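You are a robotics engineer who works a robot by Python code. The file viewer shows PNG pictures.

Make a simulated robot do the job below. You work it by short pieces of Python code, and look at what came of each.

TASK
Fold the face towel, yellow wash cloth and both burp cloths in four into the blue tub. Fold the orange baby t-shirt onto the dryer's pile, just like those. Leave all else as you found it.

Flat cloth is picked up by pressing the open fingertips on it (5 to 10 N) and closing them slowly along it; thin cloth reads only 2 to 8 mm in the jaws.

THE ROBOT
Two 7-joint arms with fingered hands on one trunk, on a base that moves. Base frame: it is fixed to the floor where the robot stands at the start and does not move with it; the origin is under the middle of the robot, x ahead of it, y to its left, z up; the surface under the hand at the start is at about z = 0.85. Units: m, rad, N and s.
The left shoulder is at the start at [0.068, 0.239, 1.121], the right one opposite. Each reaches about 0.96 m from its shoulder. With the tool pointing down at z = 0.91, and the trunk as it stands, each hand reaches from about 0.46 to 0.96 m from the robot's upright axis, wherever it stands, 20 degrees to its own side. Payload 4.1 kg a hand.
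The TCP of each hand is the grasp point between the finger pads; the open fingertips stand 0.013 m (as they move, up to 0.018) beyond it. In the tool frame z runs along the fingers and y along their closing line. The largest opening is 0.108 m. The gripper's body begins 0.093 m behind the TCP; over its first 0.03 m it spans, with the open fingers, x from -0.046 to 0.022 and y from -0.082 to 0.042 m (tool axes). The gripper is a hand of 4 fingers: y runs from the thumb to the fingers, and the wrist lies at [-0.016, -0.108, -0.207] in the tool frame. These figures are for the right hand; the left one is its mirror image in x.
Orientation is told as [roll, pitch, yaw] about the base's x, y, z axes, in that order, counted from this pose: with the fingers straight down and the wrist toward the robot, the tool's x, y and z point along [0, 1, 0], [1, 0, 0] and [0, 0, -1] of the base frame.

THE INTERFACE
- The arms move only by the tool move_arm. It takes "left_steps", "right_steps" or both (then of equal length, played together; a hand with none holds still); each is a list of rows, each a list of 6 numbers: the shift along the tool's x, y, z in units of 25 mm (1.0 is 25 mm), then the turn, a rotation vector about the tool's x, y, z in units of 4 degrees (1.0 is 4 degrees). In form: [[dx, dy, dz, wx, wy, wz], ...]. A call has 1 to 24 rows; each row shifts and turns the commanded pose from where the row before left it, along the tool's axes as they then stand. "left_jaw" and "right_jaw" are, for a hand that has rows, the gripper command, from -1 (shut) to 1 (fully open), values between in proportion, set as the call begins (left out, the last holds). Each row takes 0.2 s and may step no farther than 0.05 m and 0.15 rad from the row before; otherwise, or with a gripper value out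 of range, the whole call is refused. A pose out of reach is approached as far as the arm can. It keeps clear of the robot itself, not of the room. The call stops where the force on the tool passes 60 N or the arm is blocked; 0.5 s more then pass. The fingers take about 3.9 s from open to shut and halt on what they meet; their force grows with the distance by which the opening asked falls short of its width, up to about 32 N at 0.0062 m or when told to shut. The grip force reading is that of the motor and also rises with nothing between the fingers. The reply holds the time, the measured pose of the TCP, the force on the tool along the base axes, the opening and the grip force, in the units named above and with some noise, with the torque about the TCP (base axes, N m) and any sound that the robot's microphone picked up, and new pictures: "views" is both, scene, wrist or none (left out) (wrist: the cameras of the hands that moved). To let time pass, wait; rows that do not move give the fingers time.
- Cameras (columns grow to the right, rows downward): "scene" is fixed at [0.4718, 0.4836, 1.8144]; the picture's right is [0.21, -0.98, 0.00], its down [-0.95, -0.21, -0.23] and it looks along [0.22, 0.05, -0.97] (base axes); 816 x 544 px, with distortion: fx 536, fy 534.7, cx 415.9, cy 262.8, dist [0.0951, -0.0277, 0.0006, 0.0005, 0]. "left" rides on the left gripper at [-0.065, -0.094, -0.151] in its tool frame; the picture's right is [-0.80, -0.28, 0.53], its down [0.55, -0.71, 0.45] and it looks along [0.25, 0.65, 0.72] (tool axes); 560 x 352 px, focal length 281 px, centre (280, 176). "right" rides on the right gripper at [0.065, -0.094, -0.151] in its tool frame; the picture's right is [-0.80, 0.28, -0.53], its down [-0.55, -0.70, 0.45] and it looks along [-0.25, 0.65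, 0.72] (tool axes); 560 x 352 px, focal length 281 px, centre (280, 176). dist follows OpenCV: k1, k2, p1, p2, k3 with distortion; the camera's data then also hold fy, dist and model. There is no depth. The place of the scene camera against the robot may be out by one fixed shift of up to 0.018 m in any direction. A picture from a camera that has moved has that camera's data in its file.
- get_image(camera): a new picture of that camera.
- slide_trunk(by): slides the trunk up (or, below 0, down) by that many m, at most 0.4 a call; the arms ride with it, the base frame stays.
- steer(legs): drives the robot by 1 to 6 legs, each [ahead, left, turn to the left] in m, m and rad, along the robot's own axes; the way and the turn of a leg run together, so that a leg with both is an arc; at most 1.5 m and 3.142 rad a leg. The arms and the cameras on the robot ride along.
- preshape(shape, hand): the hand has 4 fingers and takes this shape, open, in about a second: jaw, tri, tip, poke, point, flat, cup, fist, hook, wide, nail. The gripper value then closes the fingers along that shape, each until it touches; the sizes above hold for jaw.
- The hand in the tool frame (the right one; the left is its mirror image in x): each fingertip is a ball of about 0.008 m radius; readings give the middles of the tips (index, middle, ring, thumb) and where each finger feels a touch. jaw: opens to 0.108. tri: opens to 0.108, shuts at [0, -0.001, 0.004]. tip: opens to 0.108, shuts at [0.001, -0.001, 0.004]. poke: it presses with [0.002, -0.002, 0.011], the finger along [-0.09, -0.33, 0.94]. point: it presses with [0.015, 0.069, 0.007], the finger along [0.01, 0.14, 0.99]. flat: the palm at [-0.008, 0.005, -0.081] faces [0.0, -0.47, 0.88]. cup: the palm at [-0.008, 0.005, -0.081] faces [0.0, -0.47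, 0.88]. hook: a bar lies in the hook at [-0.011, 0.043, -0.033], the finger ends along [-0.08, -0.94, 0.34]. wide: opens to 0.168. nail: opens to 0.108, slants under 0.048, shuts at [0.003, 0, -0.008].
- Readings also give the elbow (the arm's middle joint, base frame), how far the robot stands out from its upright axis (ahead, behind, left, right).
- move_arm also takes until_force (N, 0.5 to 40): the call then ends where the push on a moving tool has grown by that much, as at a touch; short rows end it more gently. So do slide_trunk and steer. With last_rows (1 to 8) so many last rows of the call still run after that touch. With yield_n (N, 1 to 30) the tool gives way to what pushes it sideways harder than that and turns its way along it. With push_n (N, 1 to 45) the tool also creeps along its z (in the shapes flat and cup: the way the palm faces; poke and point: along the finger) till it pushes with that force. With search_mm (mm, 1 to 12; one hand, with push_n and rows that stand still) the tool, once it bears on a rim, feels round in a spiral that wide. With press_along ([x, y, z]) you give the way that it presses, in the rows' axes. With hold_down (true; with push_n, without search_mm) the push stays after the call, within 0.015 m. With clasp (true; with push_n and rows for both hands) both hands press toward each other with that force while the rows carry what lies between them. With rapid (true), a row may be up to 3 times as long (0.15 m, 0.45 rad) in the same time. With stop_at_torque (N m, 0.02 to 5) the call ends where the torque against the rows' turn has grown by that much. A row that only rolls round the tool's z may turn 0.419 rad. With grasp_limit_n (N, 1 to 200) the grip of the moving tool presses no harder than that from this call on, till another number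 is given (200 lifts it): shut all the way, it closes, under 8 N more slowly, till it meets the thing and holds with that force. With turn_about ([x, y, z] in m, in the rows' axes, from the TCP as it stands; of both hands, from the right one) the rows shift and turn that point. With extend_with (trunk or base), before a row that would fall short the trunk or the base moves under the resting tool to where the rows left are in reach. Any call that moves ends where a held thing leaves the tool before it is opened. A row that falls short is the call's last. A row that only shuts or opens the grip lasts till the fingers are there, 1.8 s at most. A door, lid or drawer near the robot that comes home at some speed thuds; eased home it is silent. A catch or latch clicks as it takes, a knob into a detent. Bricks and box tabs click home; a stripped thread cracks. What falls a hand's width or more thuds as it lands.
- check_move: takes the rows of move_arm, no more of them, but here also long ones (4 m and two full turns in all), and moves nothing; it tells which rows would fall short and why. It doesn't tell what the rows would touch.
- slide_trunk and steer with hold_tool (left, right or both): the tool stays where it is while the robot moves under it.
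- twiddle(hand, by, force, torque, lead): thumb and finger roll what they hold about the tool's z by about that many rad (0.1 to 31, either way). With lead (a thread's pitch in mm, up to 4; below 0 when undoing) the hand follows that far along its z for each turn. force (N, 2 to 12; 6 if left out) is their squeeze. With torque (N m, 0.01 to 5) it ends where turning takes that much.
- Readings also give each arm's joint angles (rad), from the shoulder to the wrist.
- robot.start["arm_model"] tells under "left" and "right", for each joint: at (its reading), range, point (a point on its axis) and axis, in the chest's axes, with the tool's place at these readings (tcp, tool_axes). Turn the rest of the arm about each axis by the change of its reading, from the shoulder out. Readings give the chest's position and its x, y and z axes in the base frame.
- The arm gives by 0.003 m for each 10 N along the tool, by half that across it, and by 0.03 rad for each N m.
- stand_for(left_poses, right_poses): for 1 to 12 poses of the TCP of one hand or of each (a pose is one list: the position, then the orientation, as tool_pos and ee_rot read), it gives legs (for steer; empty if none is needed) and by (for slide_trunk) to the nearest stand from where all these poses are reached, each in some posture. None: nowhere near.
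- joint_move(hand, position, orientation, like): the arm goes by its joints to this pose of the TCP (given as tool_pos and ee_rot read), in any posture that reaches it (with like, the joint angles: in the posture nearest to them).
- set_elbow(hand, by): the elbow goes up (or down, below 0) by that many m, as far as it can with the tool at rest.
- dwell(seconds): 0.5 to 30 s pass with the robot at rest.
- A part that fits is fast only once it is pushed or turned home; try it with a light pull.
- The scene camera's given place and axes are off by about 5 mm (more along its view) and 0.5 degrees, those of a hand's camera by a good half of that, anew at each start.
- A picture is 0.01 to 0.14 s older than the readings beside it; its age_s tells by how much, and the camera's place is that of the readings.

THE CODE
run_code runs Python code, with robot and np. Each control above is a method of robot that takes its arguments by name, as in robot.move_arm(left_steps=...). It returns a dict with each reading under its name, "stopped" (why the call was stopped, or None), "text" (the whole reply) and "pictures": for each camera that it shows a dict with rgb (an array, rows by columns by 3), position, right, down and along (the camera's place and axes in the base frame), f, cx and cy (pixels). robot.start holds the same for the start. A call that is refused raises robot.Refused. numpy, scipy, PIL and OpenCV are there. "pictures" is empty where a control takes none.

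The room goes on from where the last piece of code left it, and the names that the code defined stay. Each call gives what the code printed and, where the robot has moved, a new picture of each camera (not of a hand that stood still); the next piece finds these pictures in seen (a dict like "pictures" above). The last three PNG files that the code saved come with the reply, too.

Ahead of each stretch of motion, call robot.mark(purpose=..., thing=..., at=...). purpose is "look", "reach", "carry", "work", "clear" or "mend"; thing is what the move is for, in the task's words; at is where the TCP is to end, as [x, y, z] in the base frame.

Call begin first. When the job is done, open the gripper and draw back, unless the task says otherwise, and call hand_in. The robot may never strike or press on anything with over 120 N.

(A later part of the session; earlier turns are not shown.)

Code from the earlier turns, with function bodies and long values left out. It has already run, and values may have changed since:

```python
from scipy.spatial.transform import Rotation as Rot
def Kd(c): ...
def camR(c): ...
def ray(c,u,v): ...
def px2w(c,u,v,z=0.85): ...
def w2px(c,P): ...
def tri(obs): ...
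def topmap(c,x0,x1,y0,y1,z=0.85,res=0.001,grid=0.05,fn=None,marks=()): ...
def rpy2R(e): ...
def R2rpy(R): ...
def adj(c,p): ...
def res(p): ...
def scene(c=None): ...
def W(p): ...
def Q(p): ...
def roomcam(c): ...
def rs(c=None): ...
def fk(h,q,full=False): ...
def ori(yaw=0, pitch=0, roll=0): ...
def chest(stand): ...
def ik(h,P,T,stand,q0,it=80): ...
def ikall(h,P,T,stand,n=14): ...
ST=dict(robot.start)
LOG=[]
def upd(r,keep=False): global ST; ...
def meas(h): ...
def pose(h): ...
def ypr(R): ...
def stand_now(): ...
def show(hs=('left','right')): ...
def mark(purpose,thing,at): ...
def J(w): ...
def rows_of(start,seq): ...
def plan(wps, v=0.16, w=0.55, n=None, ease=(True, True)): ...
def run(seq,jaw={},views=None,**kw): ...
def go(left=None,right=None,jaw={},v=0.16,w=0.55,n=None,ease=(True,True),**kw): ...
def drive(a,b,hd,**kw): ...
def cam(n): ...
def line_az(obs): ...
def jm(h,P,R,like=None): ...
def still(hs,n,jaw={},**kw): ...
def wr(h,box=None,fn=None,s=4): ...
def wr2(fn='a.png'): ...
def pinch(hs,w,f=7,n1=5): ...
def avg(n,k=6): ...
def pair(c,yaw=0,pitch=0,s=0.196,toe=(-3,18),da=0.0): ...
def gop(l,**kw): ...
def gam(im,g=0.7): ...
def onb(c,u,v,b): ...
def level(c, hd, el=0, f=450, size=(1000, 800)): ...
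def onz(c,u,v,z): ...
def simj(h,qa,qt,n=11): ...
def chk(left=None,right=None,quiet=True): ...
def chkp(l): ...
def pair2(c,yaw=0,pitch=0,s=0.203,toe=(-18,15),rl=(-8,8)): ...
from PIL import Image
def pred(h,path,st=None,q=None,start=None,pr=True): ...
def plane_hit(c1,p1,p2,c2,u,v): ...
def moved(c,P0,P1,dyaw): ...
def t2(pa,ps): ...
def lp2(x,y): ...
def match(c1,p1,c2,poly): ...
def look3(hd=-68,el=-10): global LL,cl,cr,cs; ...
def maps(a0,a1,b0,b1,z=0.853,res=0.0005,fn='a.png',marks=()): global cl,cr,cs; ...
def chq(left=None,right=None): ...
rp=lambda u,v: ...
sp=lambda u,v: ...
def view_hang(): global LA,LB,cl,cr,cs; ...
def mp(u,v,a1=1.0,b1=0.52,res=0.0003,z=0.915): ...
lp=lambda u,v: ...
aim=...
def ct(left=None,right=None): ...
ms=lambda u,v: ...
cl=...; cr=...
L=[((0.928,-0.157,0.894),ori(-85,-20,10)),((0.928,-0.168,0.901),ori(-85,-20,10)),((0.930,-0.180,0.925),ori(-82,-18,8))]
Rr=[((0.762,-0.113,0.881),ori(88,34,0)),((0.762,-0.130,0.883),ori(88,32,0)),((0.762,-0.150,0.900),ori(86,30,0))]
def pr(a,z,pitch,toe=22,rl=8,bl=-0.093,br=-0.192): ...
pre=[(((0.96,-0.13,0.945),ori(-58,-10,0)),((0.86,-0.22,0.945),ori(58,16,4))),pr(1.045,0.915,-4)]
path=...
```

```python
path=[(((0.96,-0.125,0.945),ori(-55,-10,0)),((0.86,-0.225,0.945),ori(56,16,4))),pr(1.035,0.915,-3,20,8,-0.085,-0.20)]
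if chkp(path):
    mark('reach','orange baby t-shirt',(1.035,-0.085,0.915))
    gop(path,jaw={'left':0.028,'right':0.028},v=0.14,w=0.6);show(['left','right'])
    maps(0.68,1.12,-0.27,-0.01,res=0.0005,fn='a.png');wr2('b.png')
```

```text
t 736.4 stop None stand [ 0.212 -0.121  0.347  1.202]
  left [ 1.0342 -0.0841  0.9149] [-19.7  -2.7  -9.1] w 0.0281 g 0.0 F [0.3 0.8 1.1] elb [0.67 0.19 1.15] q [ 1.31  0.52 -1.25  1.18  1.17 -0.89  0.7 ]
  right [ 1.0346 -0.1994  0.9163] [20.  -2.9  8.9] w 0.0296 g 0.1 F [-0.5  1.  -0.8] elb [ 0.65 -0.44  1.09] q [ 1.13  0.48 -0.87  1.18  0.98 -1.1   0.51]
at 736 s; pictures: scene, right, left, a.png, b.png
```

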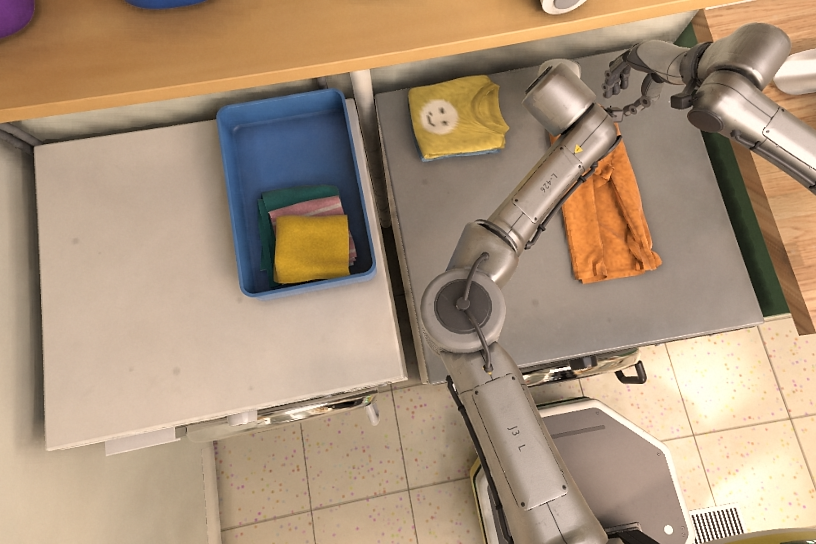

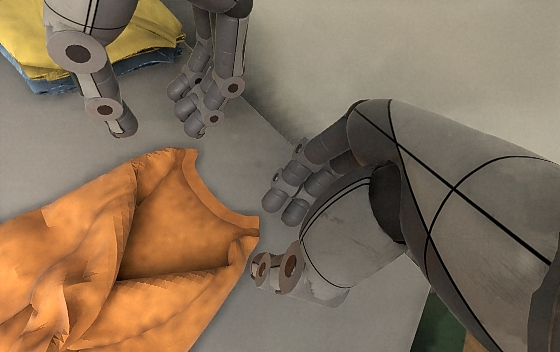

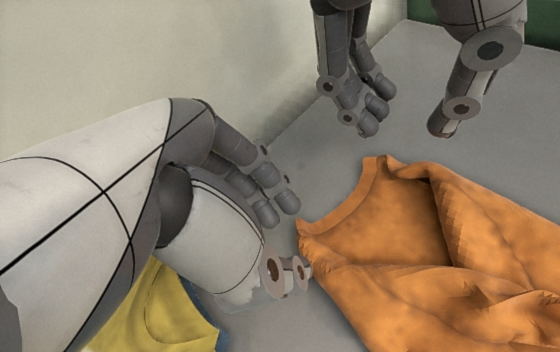

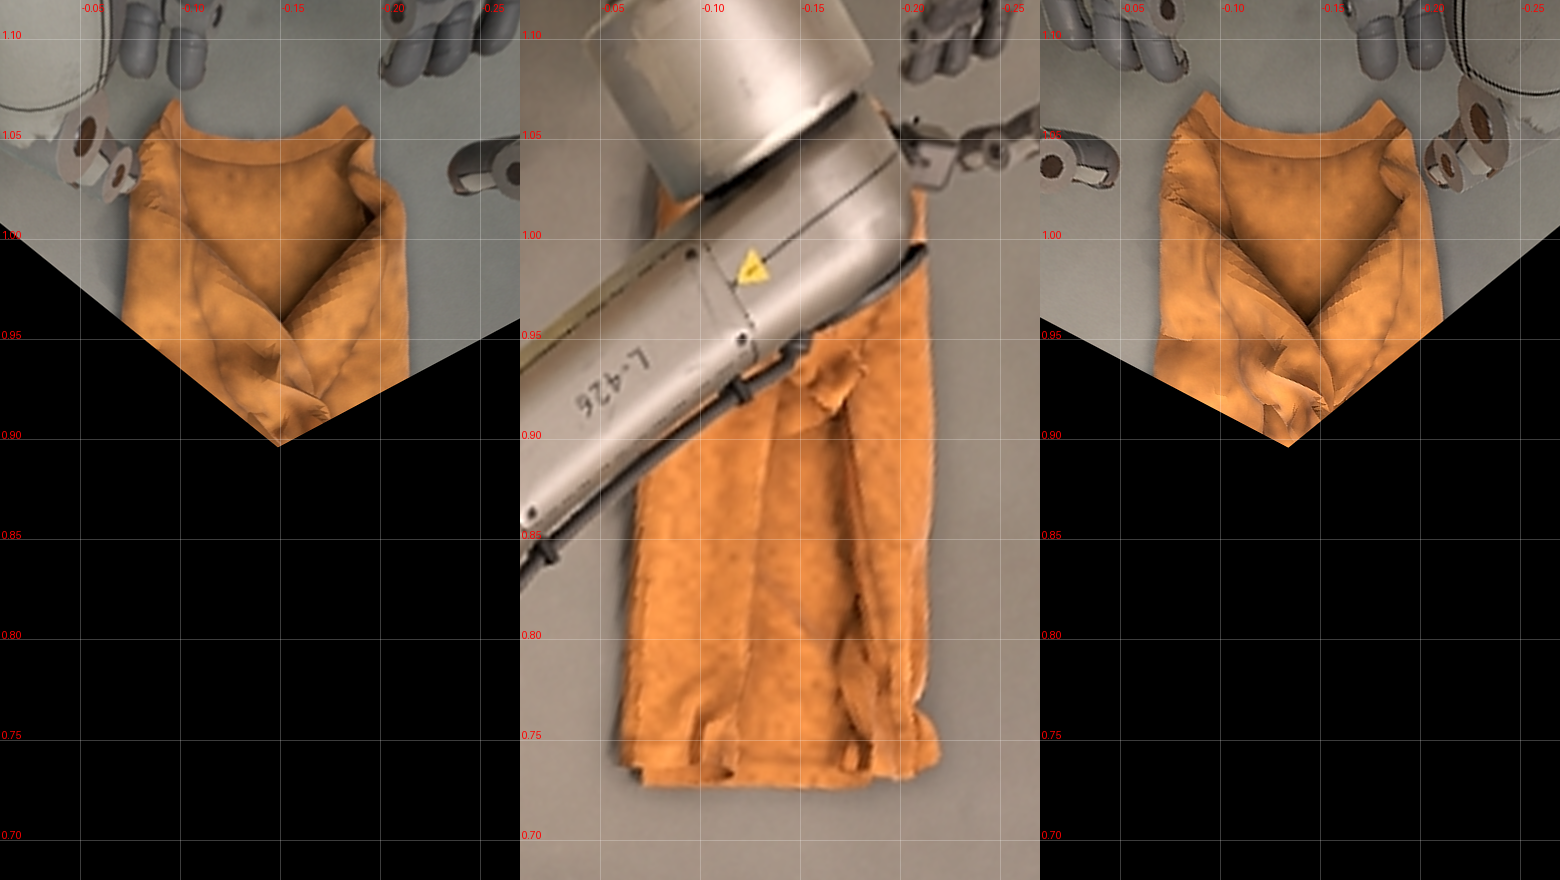

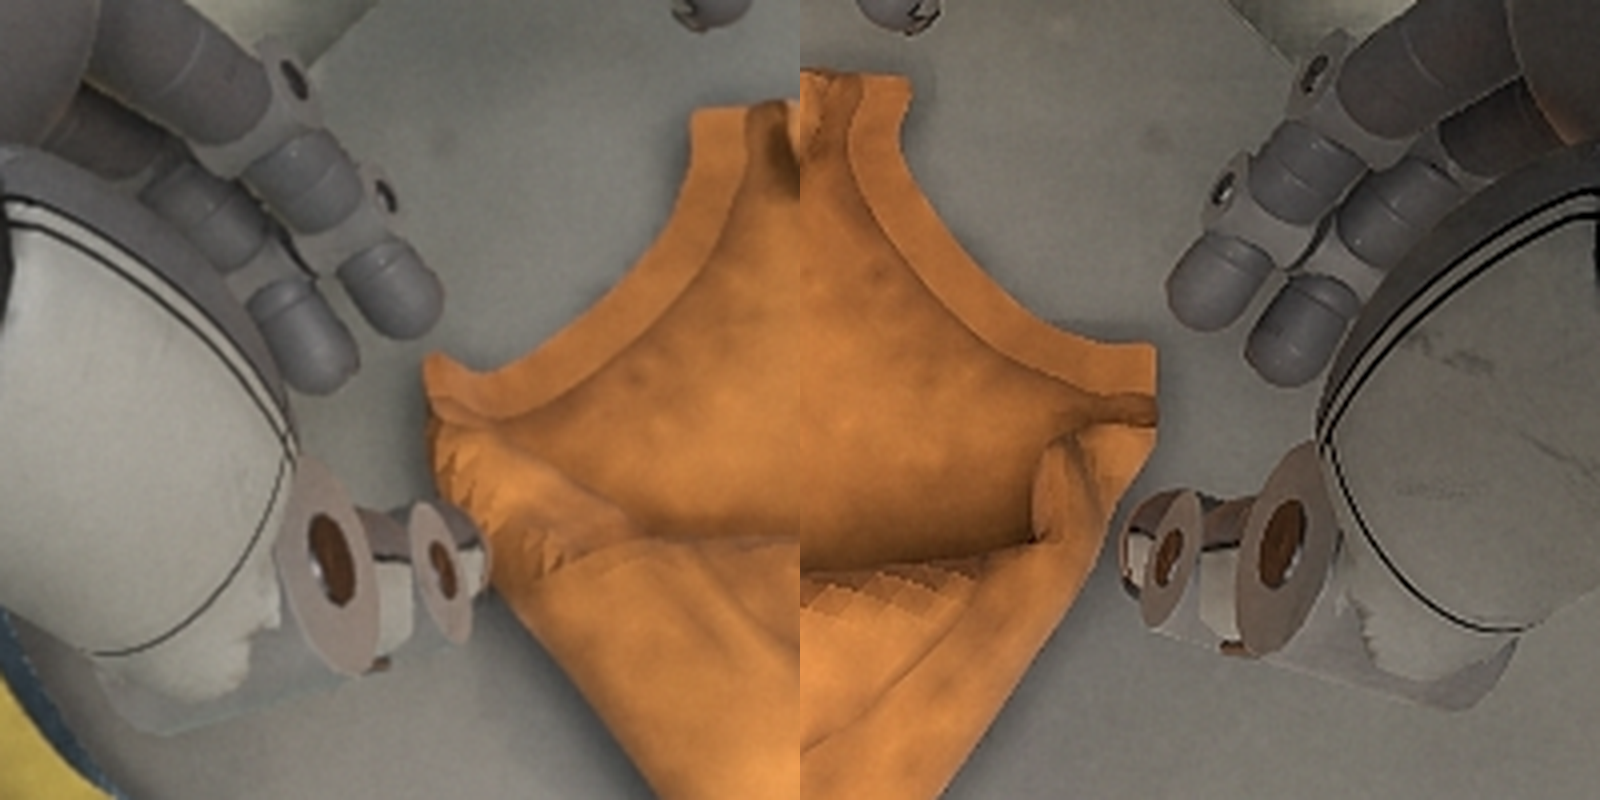

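```python
def pr2(al,ar,z,pitch,toe=16,rl=9,bl=-0.094,br=-0.186):
    a=pr(al,z,pitch,toe,rl,bl,br);b=pr(ar,z,pitch,toe,rl,bl,br);return a[0],b[1]
path=[pr2(1.054,1.052,0.895,-4,17,9,-0.092,-0.189),pr2(1.057,1.055,0.869,-4)]
if chkp(path):
    mark('reach','orange baby t-shirt',(1.057,-0.094,0.866))
    gop(path,v=0.06);show(['left','right'])
    maps(0.95,1.12,-0.24,-0.04,res=0.0004,fn='a.png');wr2('b.png')
```

```text
t 738.6 stop None stand [ 0.212 -0.121  0.233  1.202]
  left [ 1.0576 -0.0944  0.8687] [-16.1  -3.6 -10.3] w 0.0281 g 0.1 F [ 0.9  1.  -0.4] elb [0.67 0.14 1.13] q [ 1.29  0.38 -1.25  0.92  1.2  -0.83  0.63]
  right [ 1.0556 -0.1869  0.8692] [16.2 -3.6 10. ] w 0.0296 g 0.0 F [-0.5  0.8  0.4] elb [ 0.66 -0.4   1.08] q [ 1.14  0.36 -0.89  0.95  0.96 -1.    0.5 ]
at 739 s; pictures: scene, right, left, a.png, b.png
```

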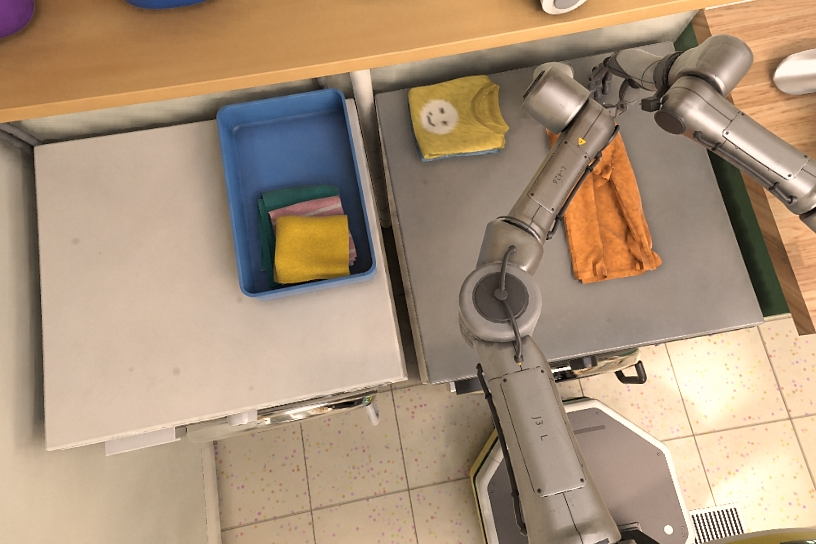

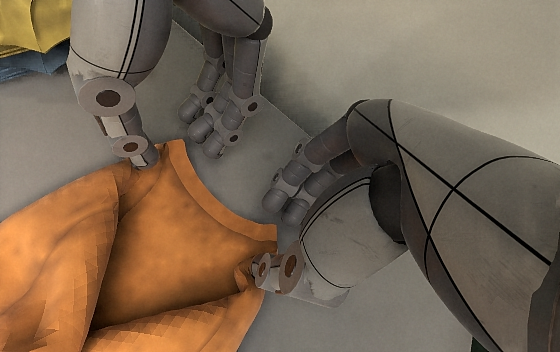

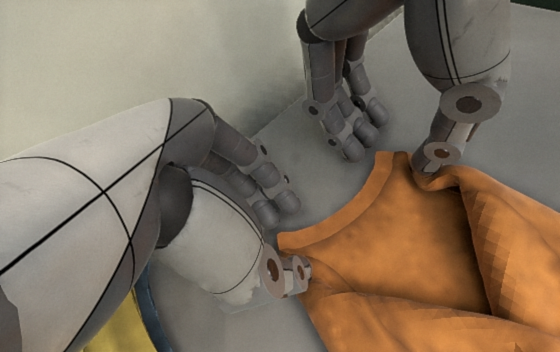

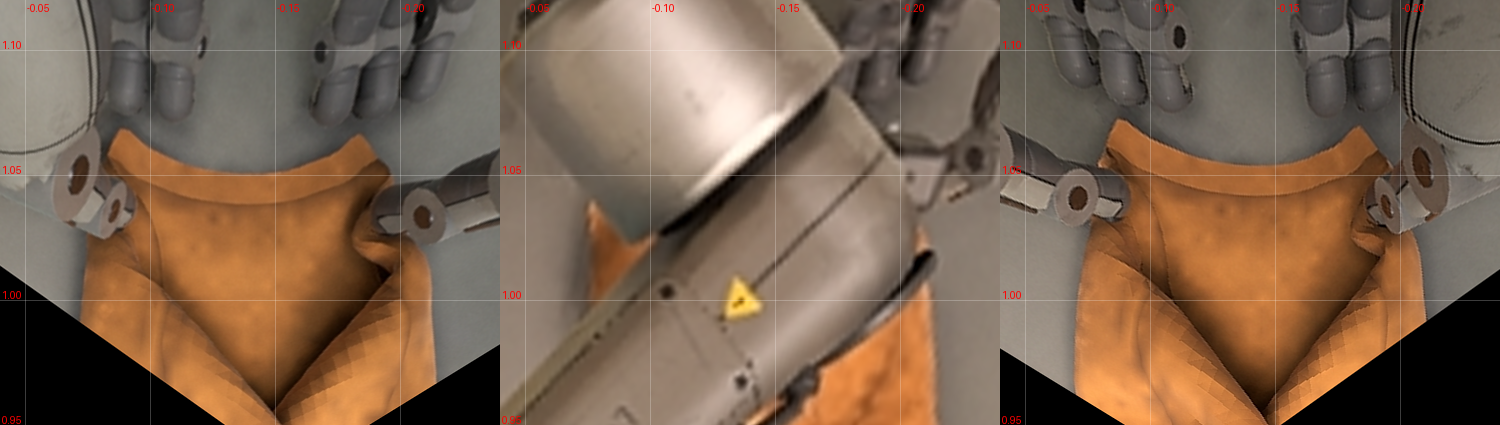

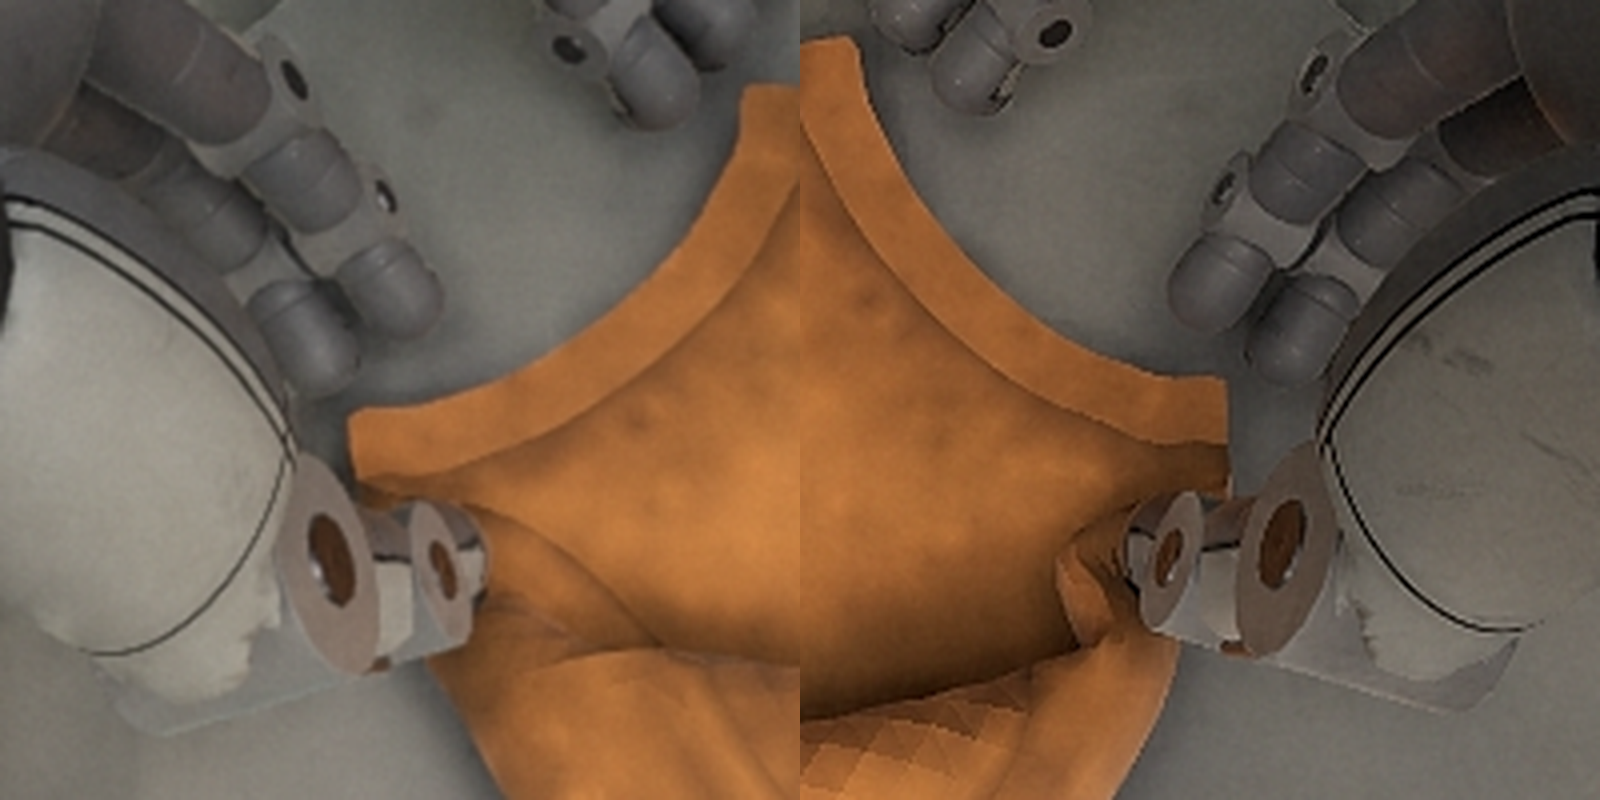

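```python
mark('reach','orange baby t-shirt',(1.046,-0.091,0.864))
r=still(['left','right'],4,push_n=4.5);show(['left','right'])
rw=[[0,-0.011/0.025/7,0,0,0,0]]*7
r=upd(robot.move_arm(left_steps=rw,right_steps=rw,left_jaw=-1,right_jaw=-1,push_n=4.5));show(['left','right']);print(ST['left_fingertips'],ST['right_fingertips'])
wr2('b.png')
```

```text
t 739.9 stop None stand [ 0.212 -0.121  0.233  1.203]
  left [ 1.0563 -0.0959  0.864 ] [-16.2  -3.5 -10.2] w 0.0281 g 0.0 F [1.5 2.1 4.7] elb [0.67 0.14 1.12] q [ 1.28  0.37 -1.25  0.91  1.19 -0.82  0.63]
  right [ 1.0546 -0.1858  0.8655] [16.2 -3.5  9.9] w 0.0296 g 0.1 F [0.  0.3 5.2] elb [ 0.66 -0.4   1.08] q [ 1.14  0.36 -0.89  0.94  0.96 -0.99  0.49]
t 741.8 stop None stand [ 0.212 -0.121  0.347  1.202]
  left [ 1.0457 -0.0927  0.865 ] [-16.2  -3.5 -10.3] w 0.0 g 32.2 F [2.  2.9 3.7] elb [0.67 0.16 1.12] q [ 1.26  0.42 -1.25  1.    1.15 -0.83  0.7 ]
  right [ 1.0434 -0.1889  0.8653] [16.2 -3.7 10. ] w 0.0 g 32.6 F [0.8 0.3 2.2] elb [ 0.65 -0.41  1.07] q [ 1.11  0.39 -0.89  1.03  0.93 -1.02  0.54]
[[-0.0095, 0.0008, 0.0036], [0.0074, 0.0054, 0.0053], [0.0269, 0.0017, 0.0008], [-0.0008, -0.0061, 0.0052]] [[0.0102, 0.0071, 0.0056], [-0.0114, -0.0061, 0.0003], [-0.0289, -0.0002, -0.0006], [0.0034, 0.0009, 0.0026]]
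at 742 s; pictures: scene, right, left, b.png
```

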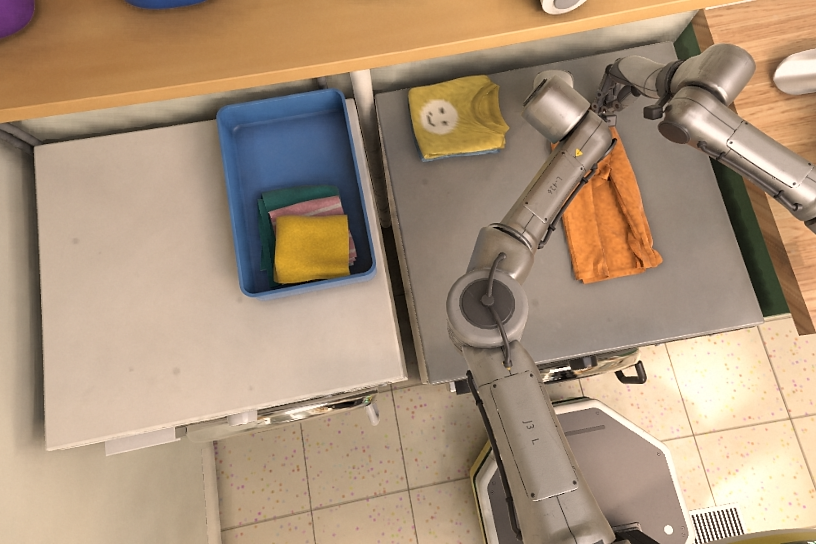

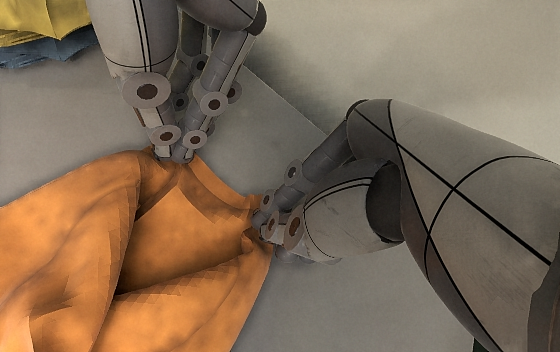

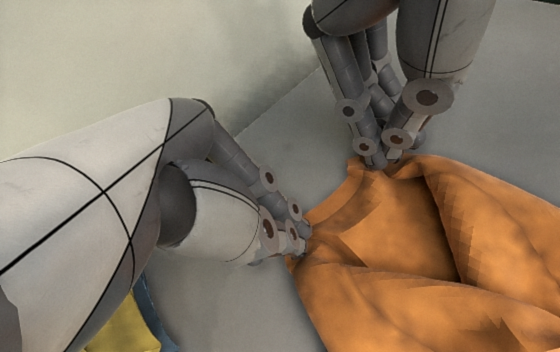

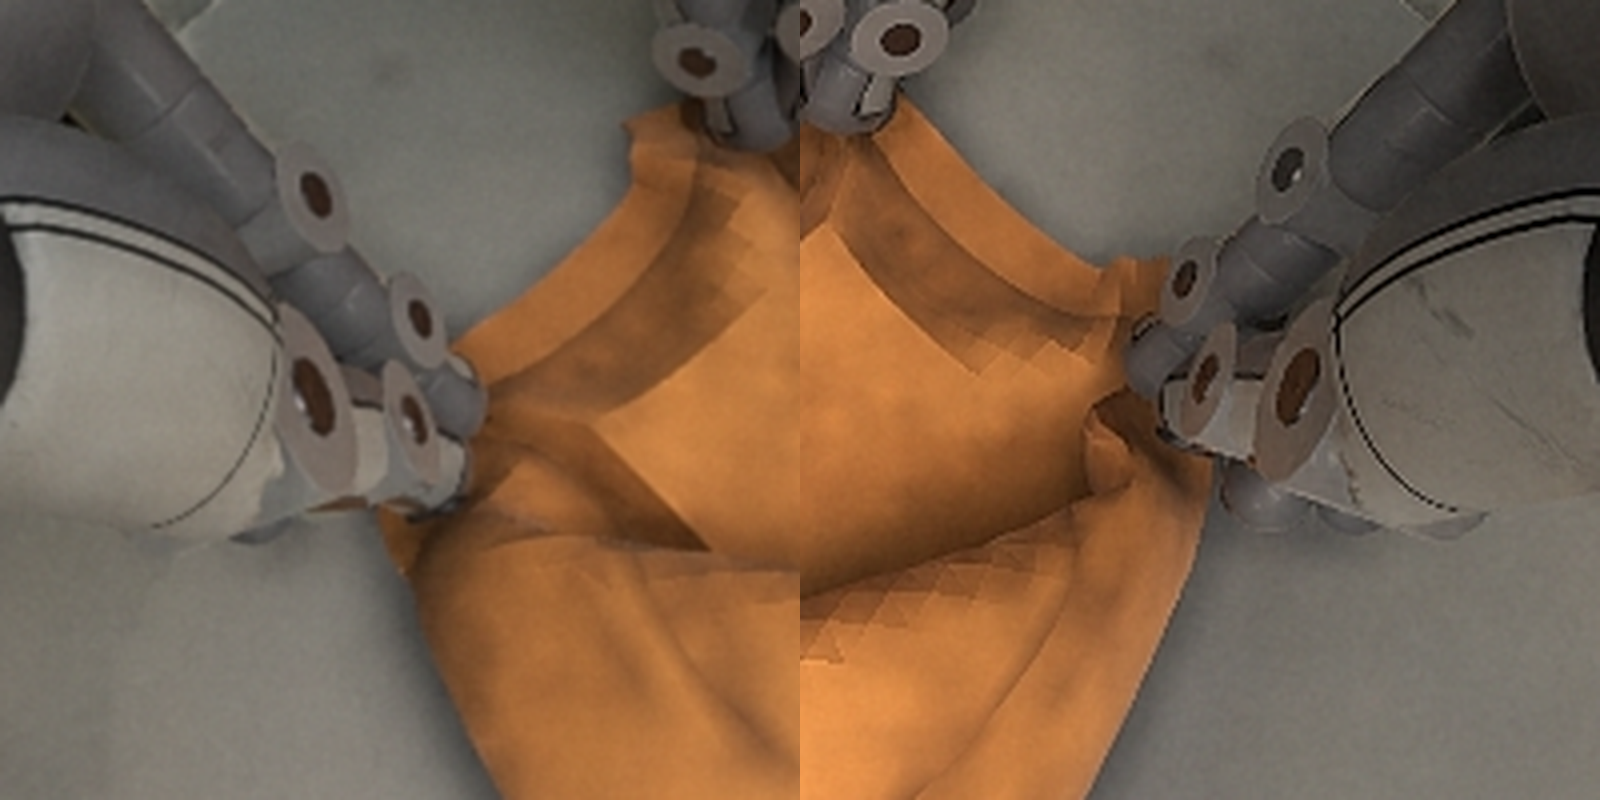

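```python
path=[pr2(1.040,1.038,0.882,-3,16,9,-0.0927,-0.1885),pr2(1.024,1.022,0.905,-1,16,9,-0.0925,-0.188)]
mark('work','orange baby t-shirt',(0.75,-0.088,0.885))
gop(path,v=0.06);show(['left','right']);print(ST['left_fingertips'],ST['right_fingertips'])
wr2('b.png')
```

```text
t 744.2 stop None stand [ 0.212 -0.121  0.233  1.202]
  left [ 1.0236 -0.0926  0.9025] [-15.6  -1.5  -9.1] w 0.0 g 14.4 F [ 0.9 -0.1 -1. ] elb [0.66 0.2  1.13] q [ 1.25  0.53 -1.24  1.25  1.02 -0.91  0.87]
  right [ 1.0223 -0.1878  0.9042] [16.  -1.3  9.2] w 0.0 g 2.9 F [-0.6 -1.   1.5] elb [ 0.64 -0.45  1.07] q [ 1.07  0.47 -0.86  1.27  0.85 -1.1   0.66]
[[-0.0076, 0.0015, 0.0032], [0.0094, 0.0062, 0.0054], [0.0269, 0.0017, 0.0008], [-0.0008, -0.0061, 0.0052]] [[0.0093, 0.004, 0.0054], [-0.0098, 0.0028, 0.0033], [-0.0287, 0.0034, 0.0], [0.0011, -0.0053, 0.0027]]
at 744 s; pictures: scene, right, left, b.png
```

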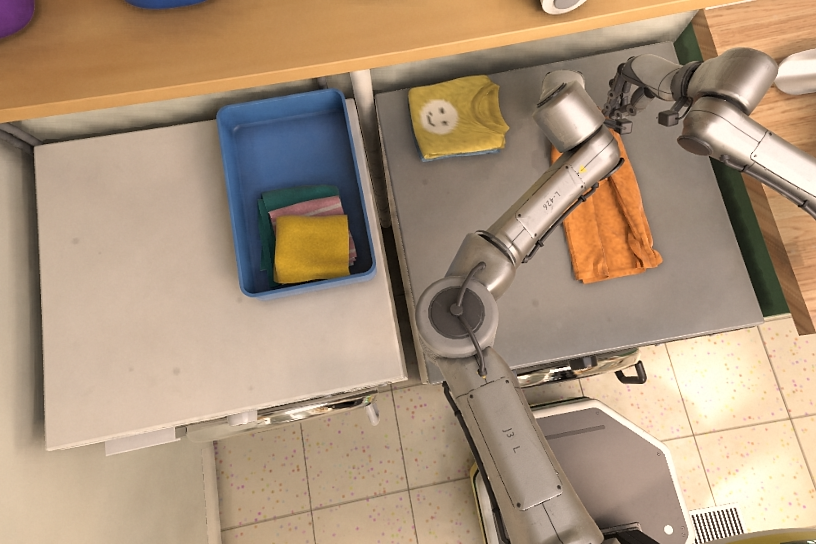

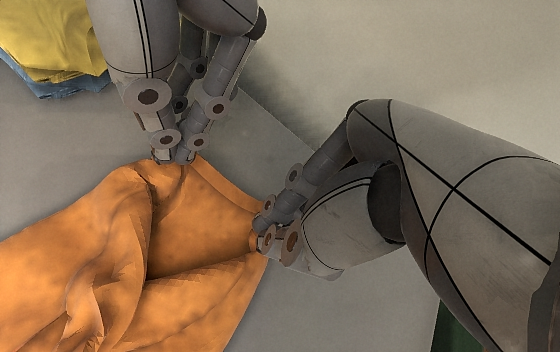

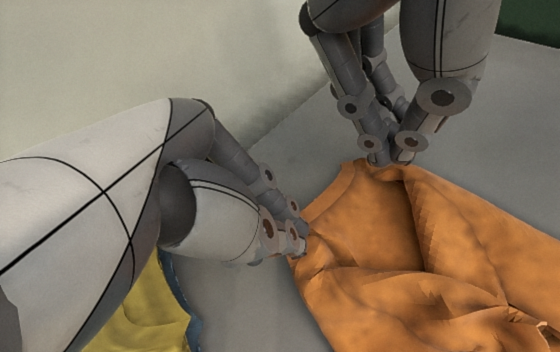

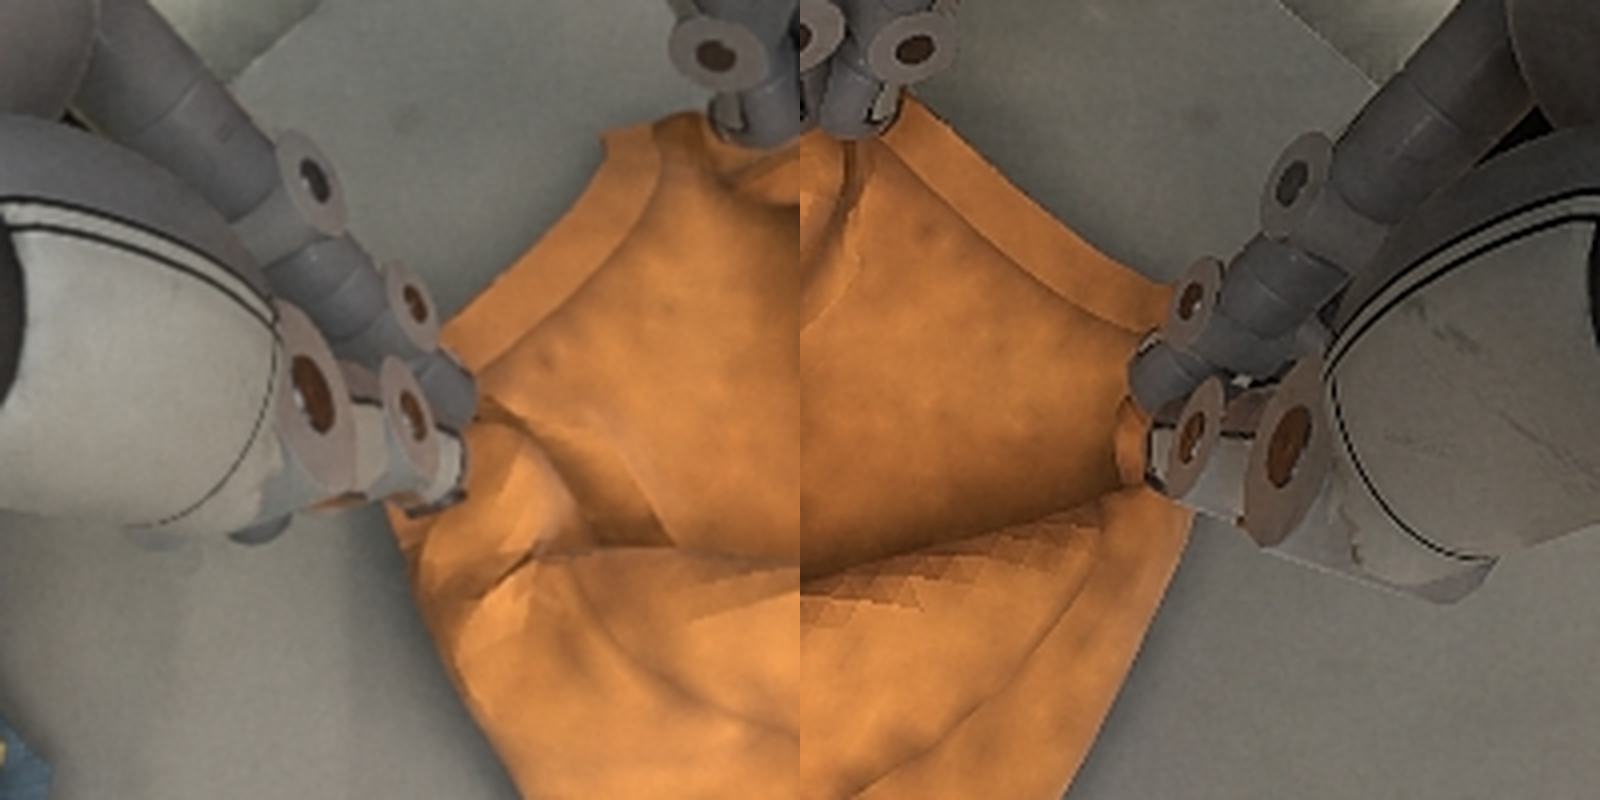

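```python
print(LOG[-1])
maps(0.90,1.12,-0.24,-0.04,res=0.0004,fn='a.png')
im=Image.new('RGB',(2000,900))
im.paste(Image.fromarray(aim(cl,(1.03,-0.13,0.87),f=1100)['rgb']),(0,0));im.paste(Image.fromarray(aim(cr,(1.03,-0.13,0.87),f=1100)['rgb']),(1000,0));im.save('b.png')
```

```text
clock: 744.2
left_tool_pos: [0.9795, 0.3113, 0.9025]
left_ee_rot: [-0.159, 0.026, 0.126]
left_ft_force: [0.9, 0.3, -1.0]
left_wrist_torque: [0.01, 0.18, 0.12]
left_width: 0.0
left_grip_force: 14.4
left_shape: jaw
left_fingertips: [[-0.0076, 0.0015, 0.0032], [0.0094, 0.0062, 0.0054], [0.0269, 0.0017, 0.0008], [-0.0008, -0.0061, 0.0052]]
left_joint angles: [1.255, 0.527, -1.239, 1.255, 1.018, -0.906, 0.873]
left_elbow: [0.536, 0.44, 1.131]
right_tool_pos: [1.0152, 0.223, 0.9042]
right_ee_rot: [0.161, 0.023, 0.677]
right_ft_force: [-0.2, -1.2, 1.5]
right_wrist_torque: [0.1, 0.16, 0.06]
right_width: 0.0
right_grip_force: 2.9
right_shape: jaw
right_fingertips: [[0.0093, 0.004, 0.0054], [-0.0098, 0.0028, 0.0033], [-0.0287, 0.0034, 0.0], [0.0011, -0.0053, 0.0027]]
right_joint angles: [1.07, 0.468, -0.86, 1.271, 0.85, -1.103, 0.656]
right_elbow: [0.767, -0.162, 1.068]
left joints allow a turn about the tool's z of: [0.873, -0.698]
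right joints allow a turn about the tool's z of: [0.698, -0.873]
trunk travel left (down, up): [-0.709, 0.231]
robot x, y, heading: [0.2424, -0.0291, 0.402]
stands out: [0.87, 0.29, 0.39, 0.41]
chest position: [0.2482, -0.0304, 1.2024]
chest axes: [[0.9215, 0.3883, -0.0056], [-0.3883, 0.9215, 0.0001], [0.0052, 0.0021, 1.0]]
stops so far: 2
at 744 s; pictures: a.png, b.png
```

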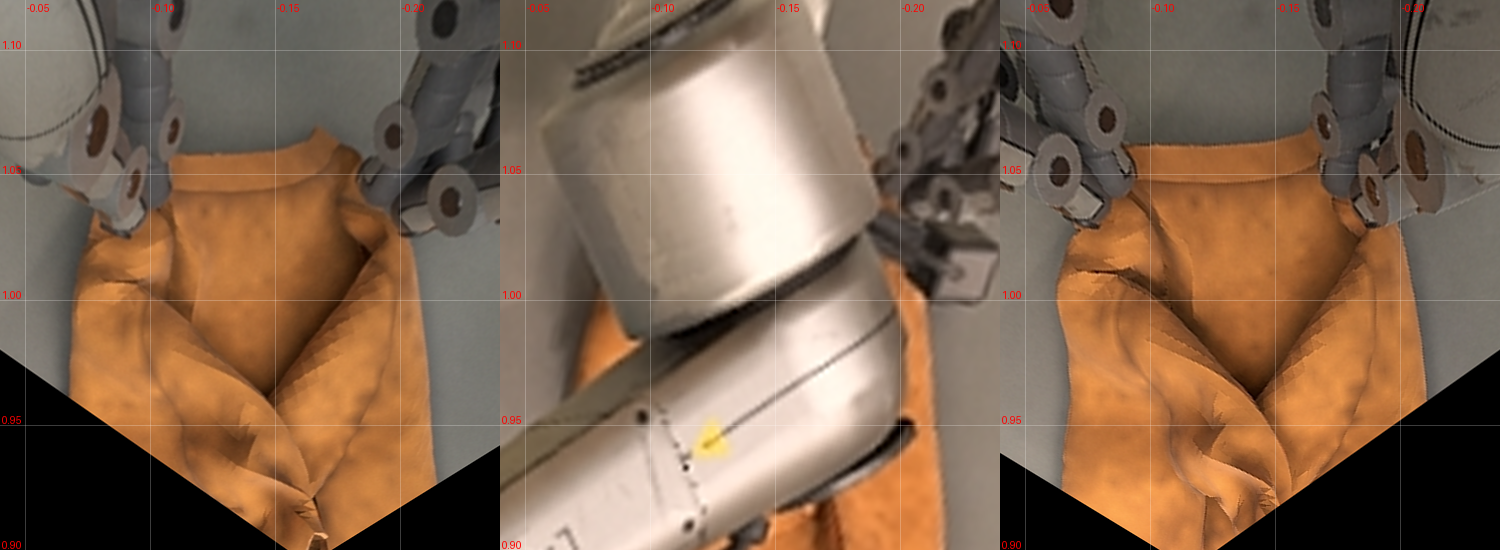

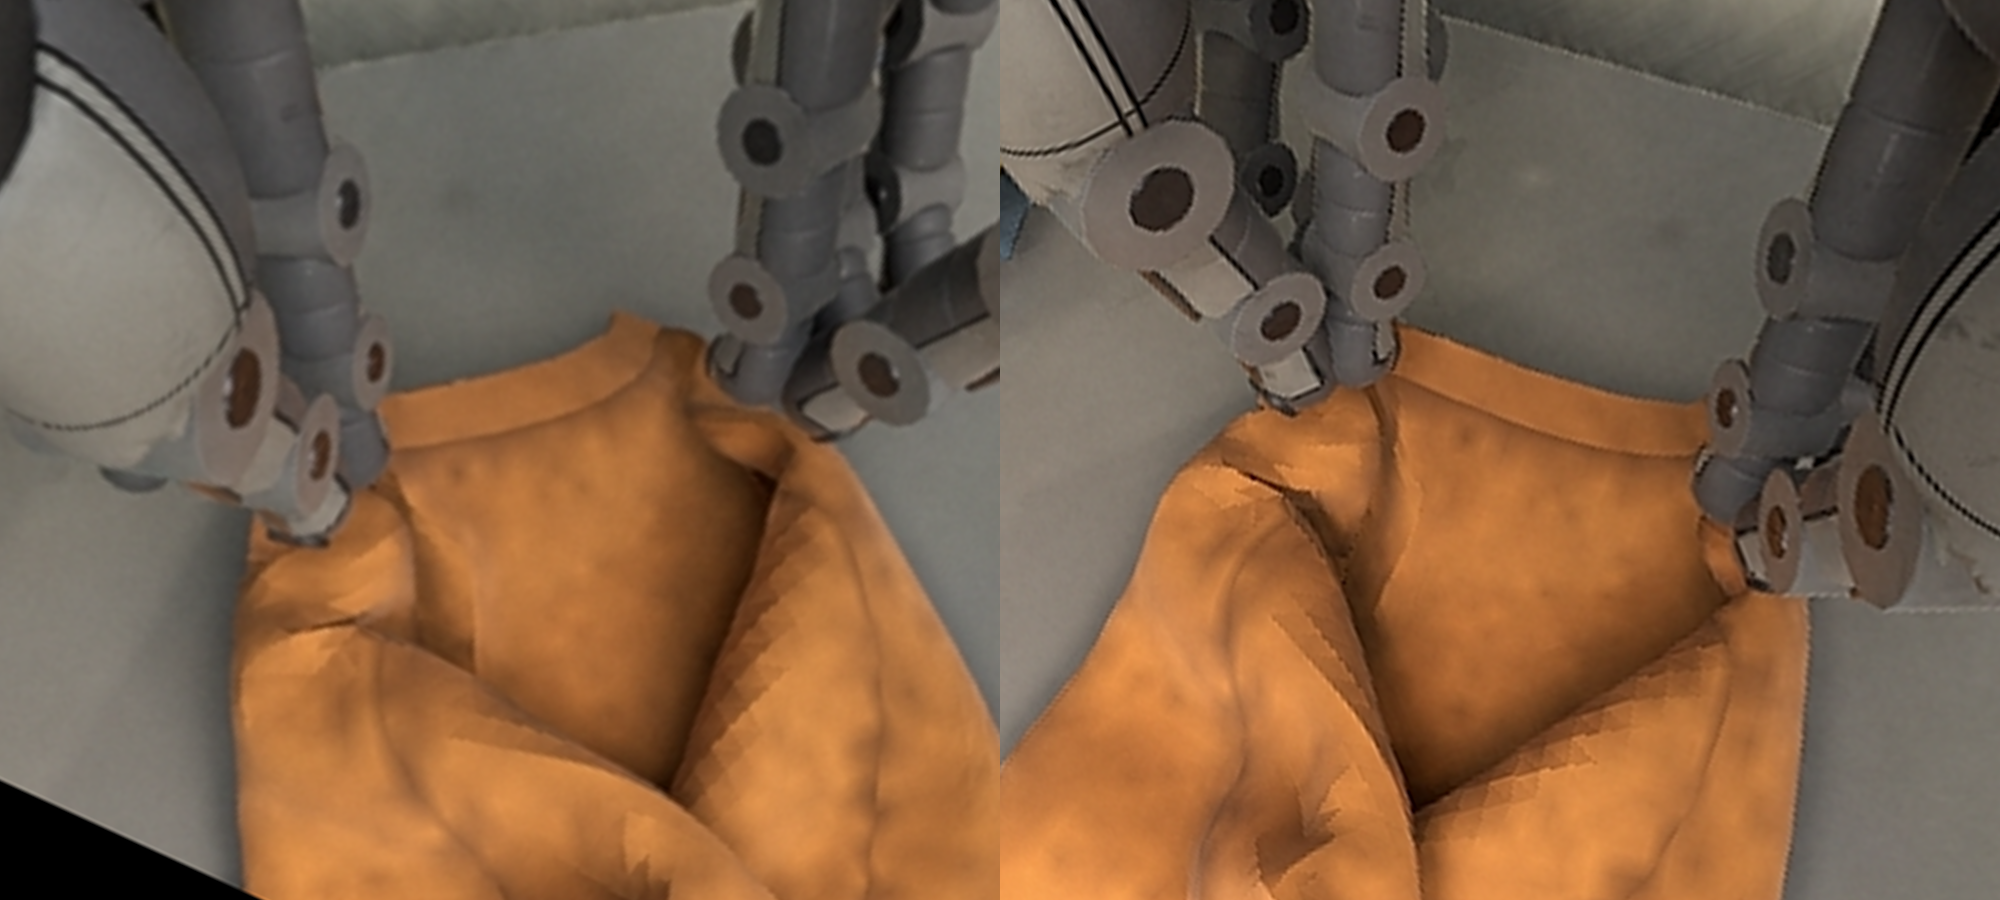

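```python
Rr=[((1.045,-0.181,0.897),ori(20,-4,5)),((1.054,-0.1775,0.882),ori(22,-5,3)),((1.054,-0.1775,0.870),ori(22,-5,3))]
if chk(right=Rr):
    mark('mend','orange baby t-shirt',(1.054,-0.1775,0.866))
    go(right=Rr,jaw={'right':0.034},n=10);show(['left','right'])
    maps(0.95,1.12,-0.24,-0.04,res=0.0004,fn='a.png')
    im=Image.new('RGB',(2000,900))
    im.paste(Image.fromarray(aim(cl,(1.04,-0.15,0.86),f=1300)['rgb']),(0,0));im.paste(Image.fromarray(aim(cr,(1.04,-0.15,0.86),f=1300)['rgb']),(1000,0));im.save('b.png')
```

```text
t 747.5 stop None stand [ 0.212 -0.121  0.233  1.202]
  left [ 1.024  -0.0924  0.9024] [-15.6  -1.4  -9.1] w 0.0 g 14.3 F [ 1.2 -0.6 -0.7] elb [0.67 0.2  1.13] q [ 1.25  0.53 -1.24  1.25  1.02 -0.91  0.87]
  right [ 1.0542 -0.1774  0.87  ] [21.9 -4.7  3. ] w 0.0351 g 0.1 F [-1.   0.1  1.3] elb [ 0.66 -0.38  1.09] q [ 1.18  0.32 -0.93  0.91  0.94 -1.03  0.39]
at 747 s; pictures: scene, right, a.png, b.png
```

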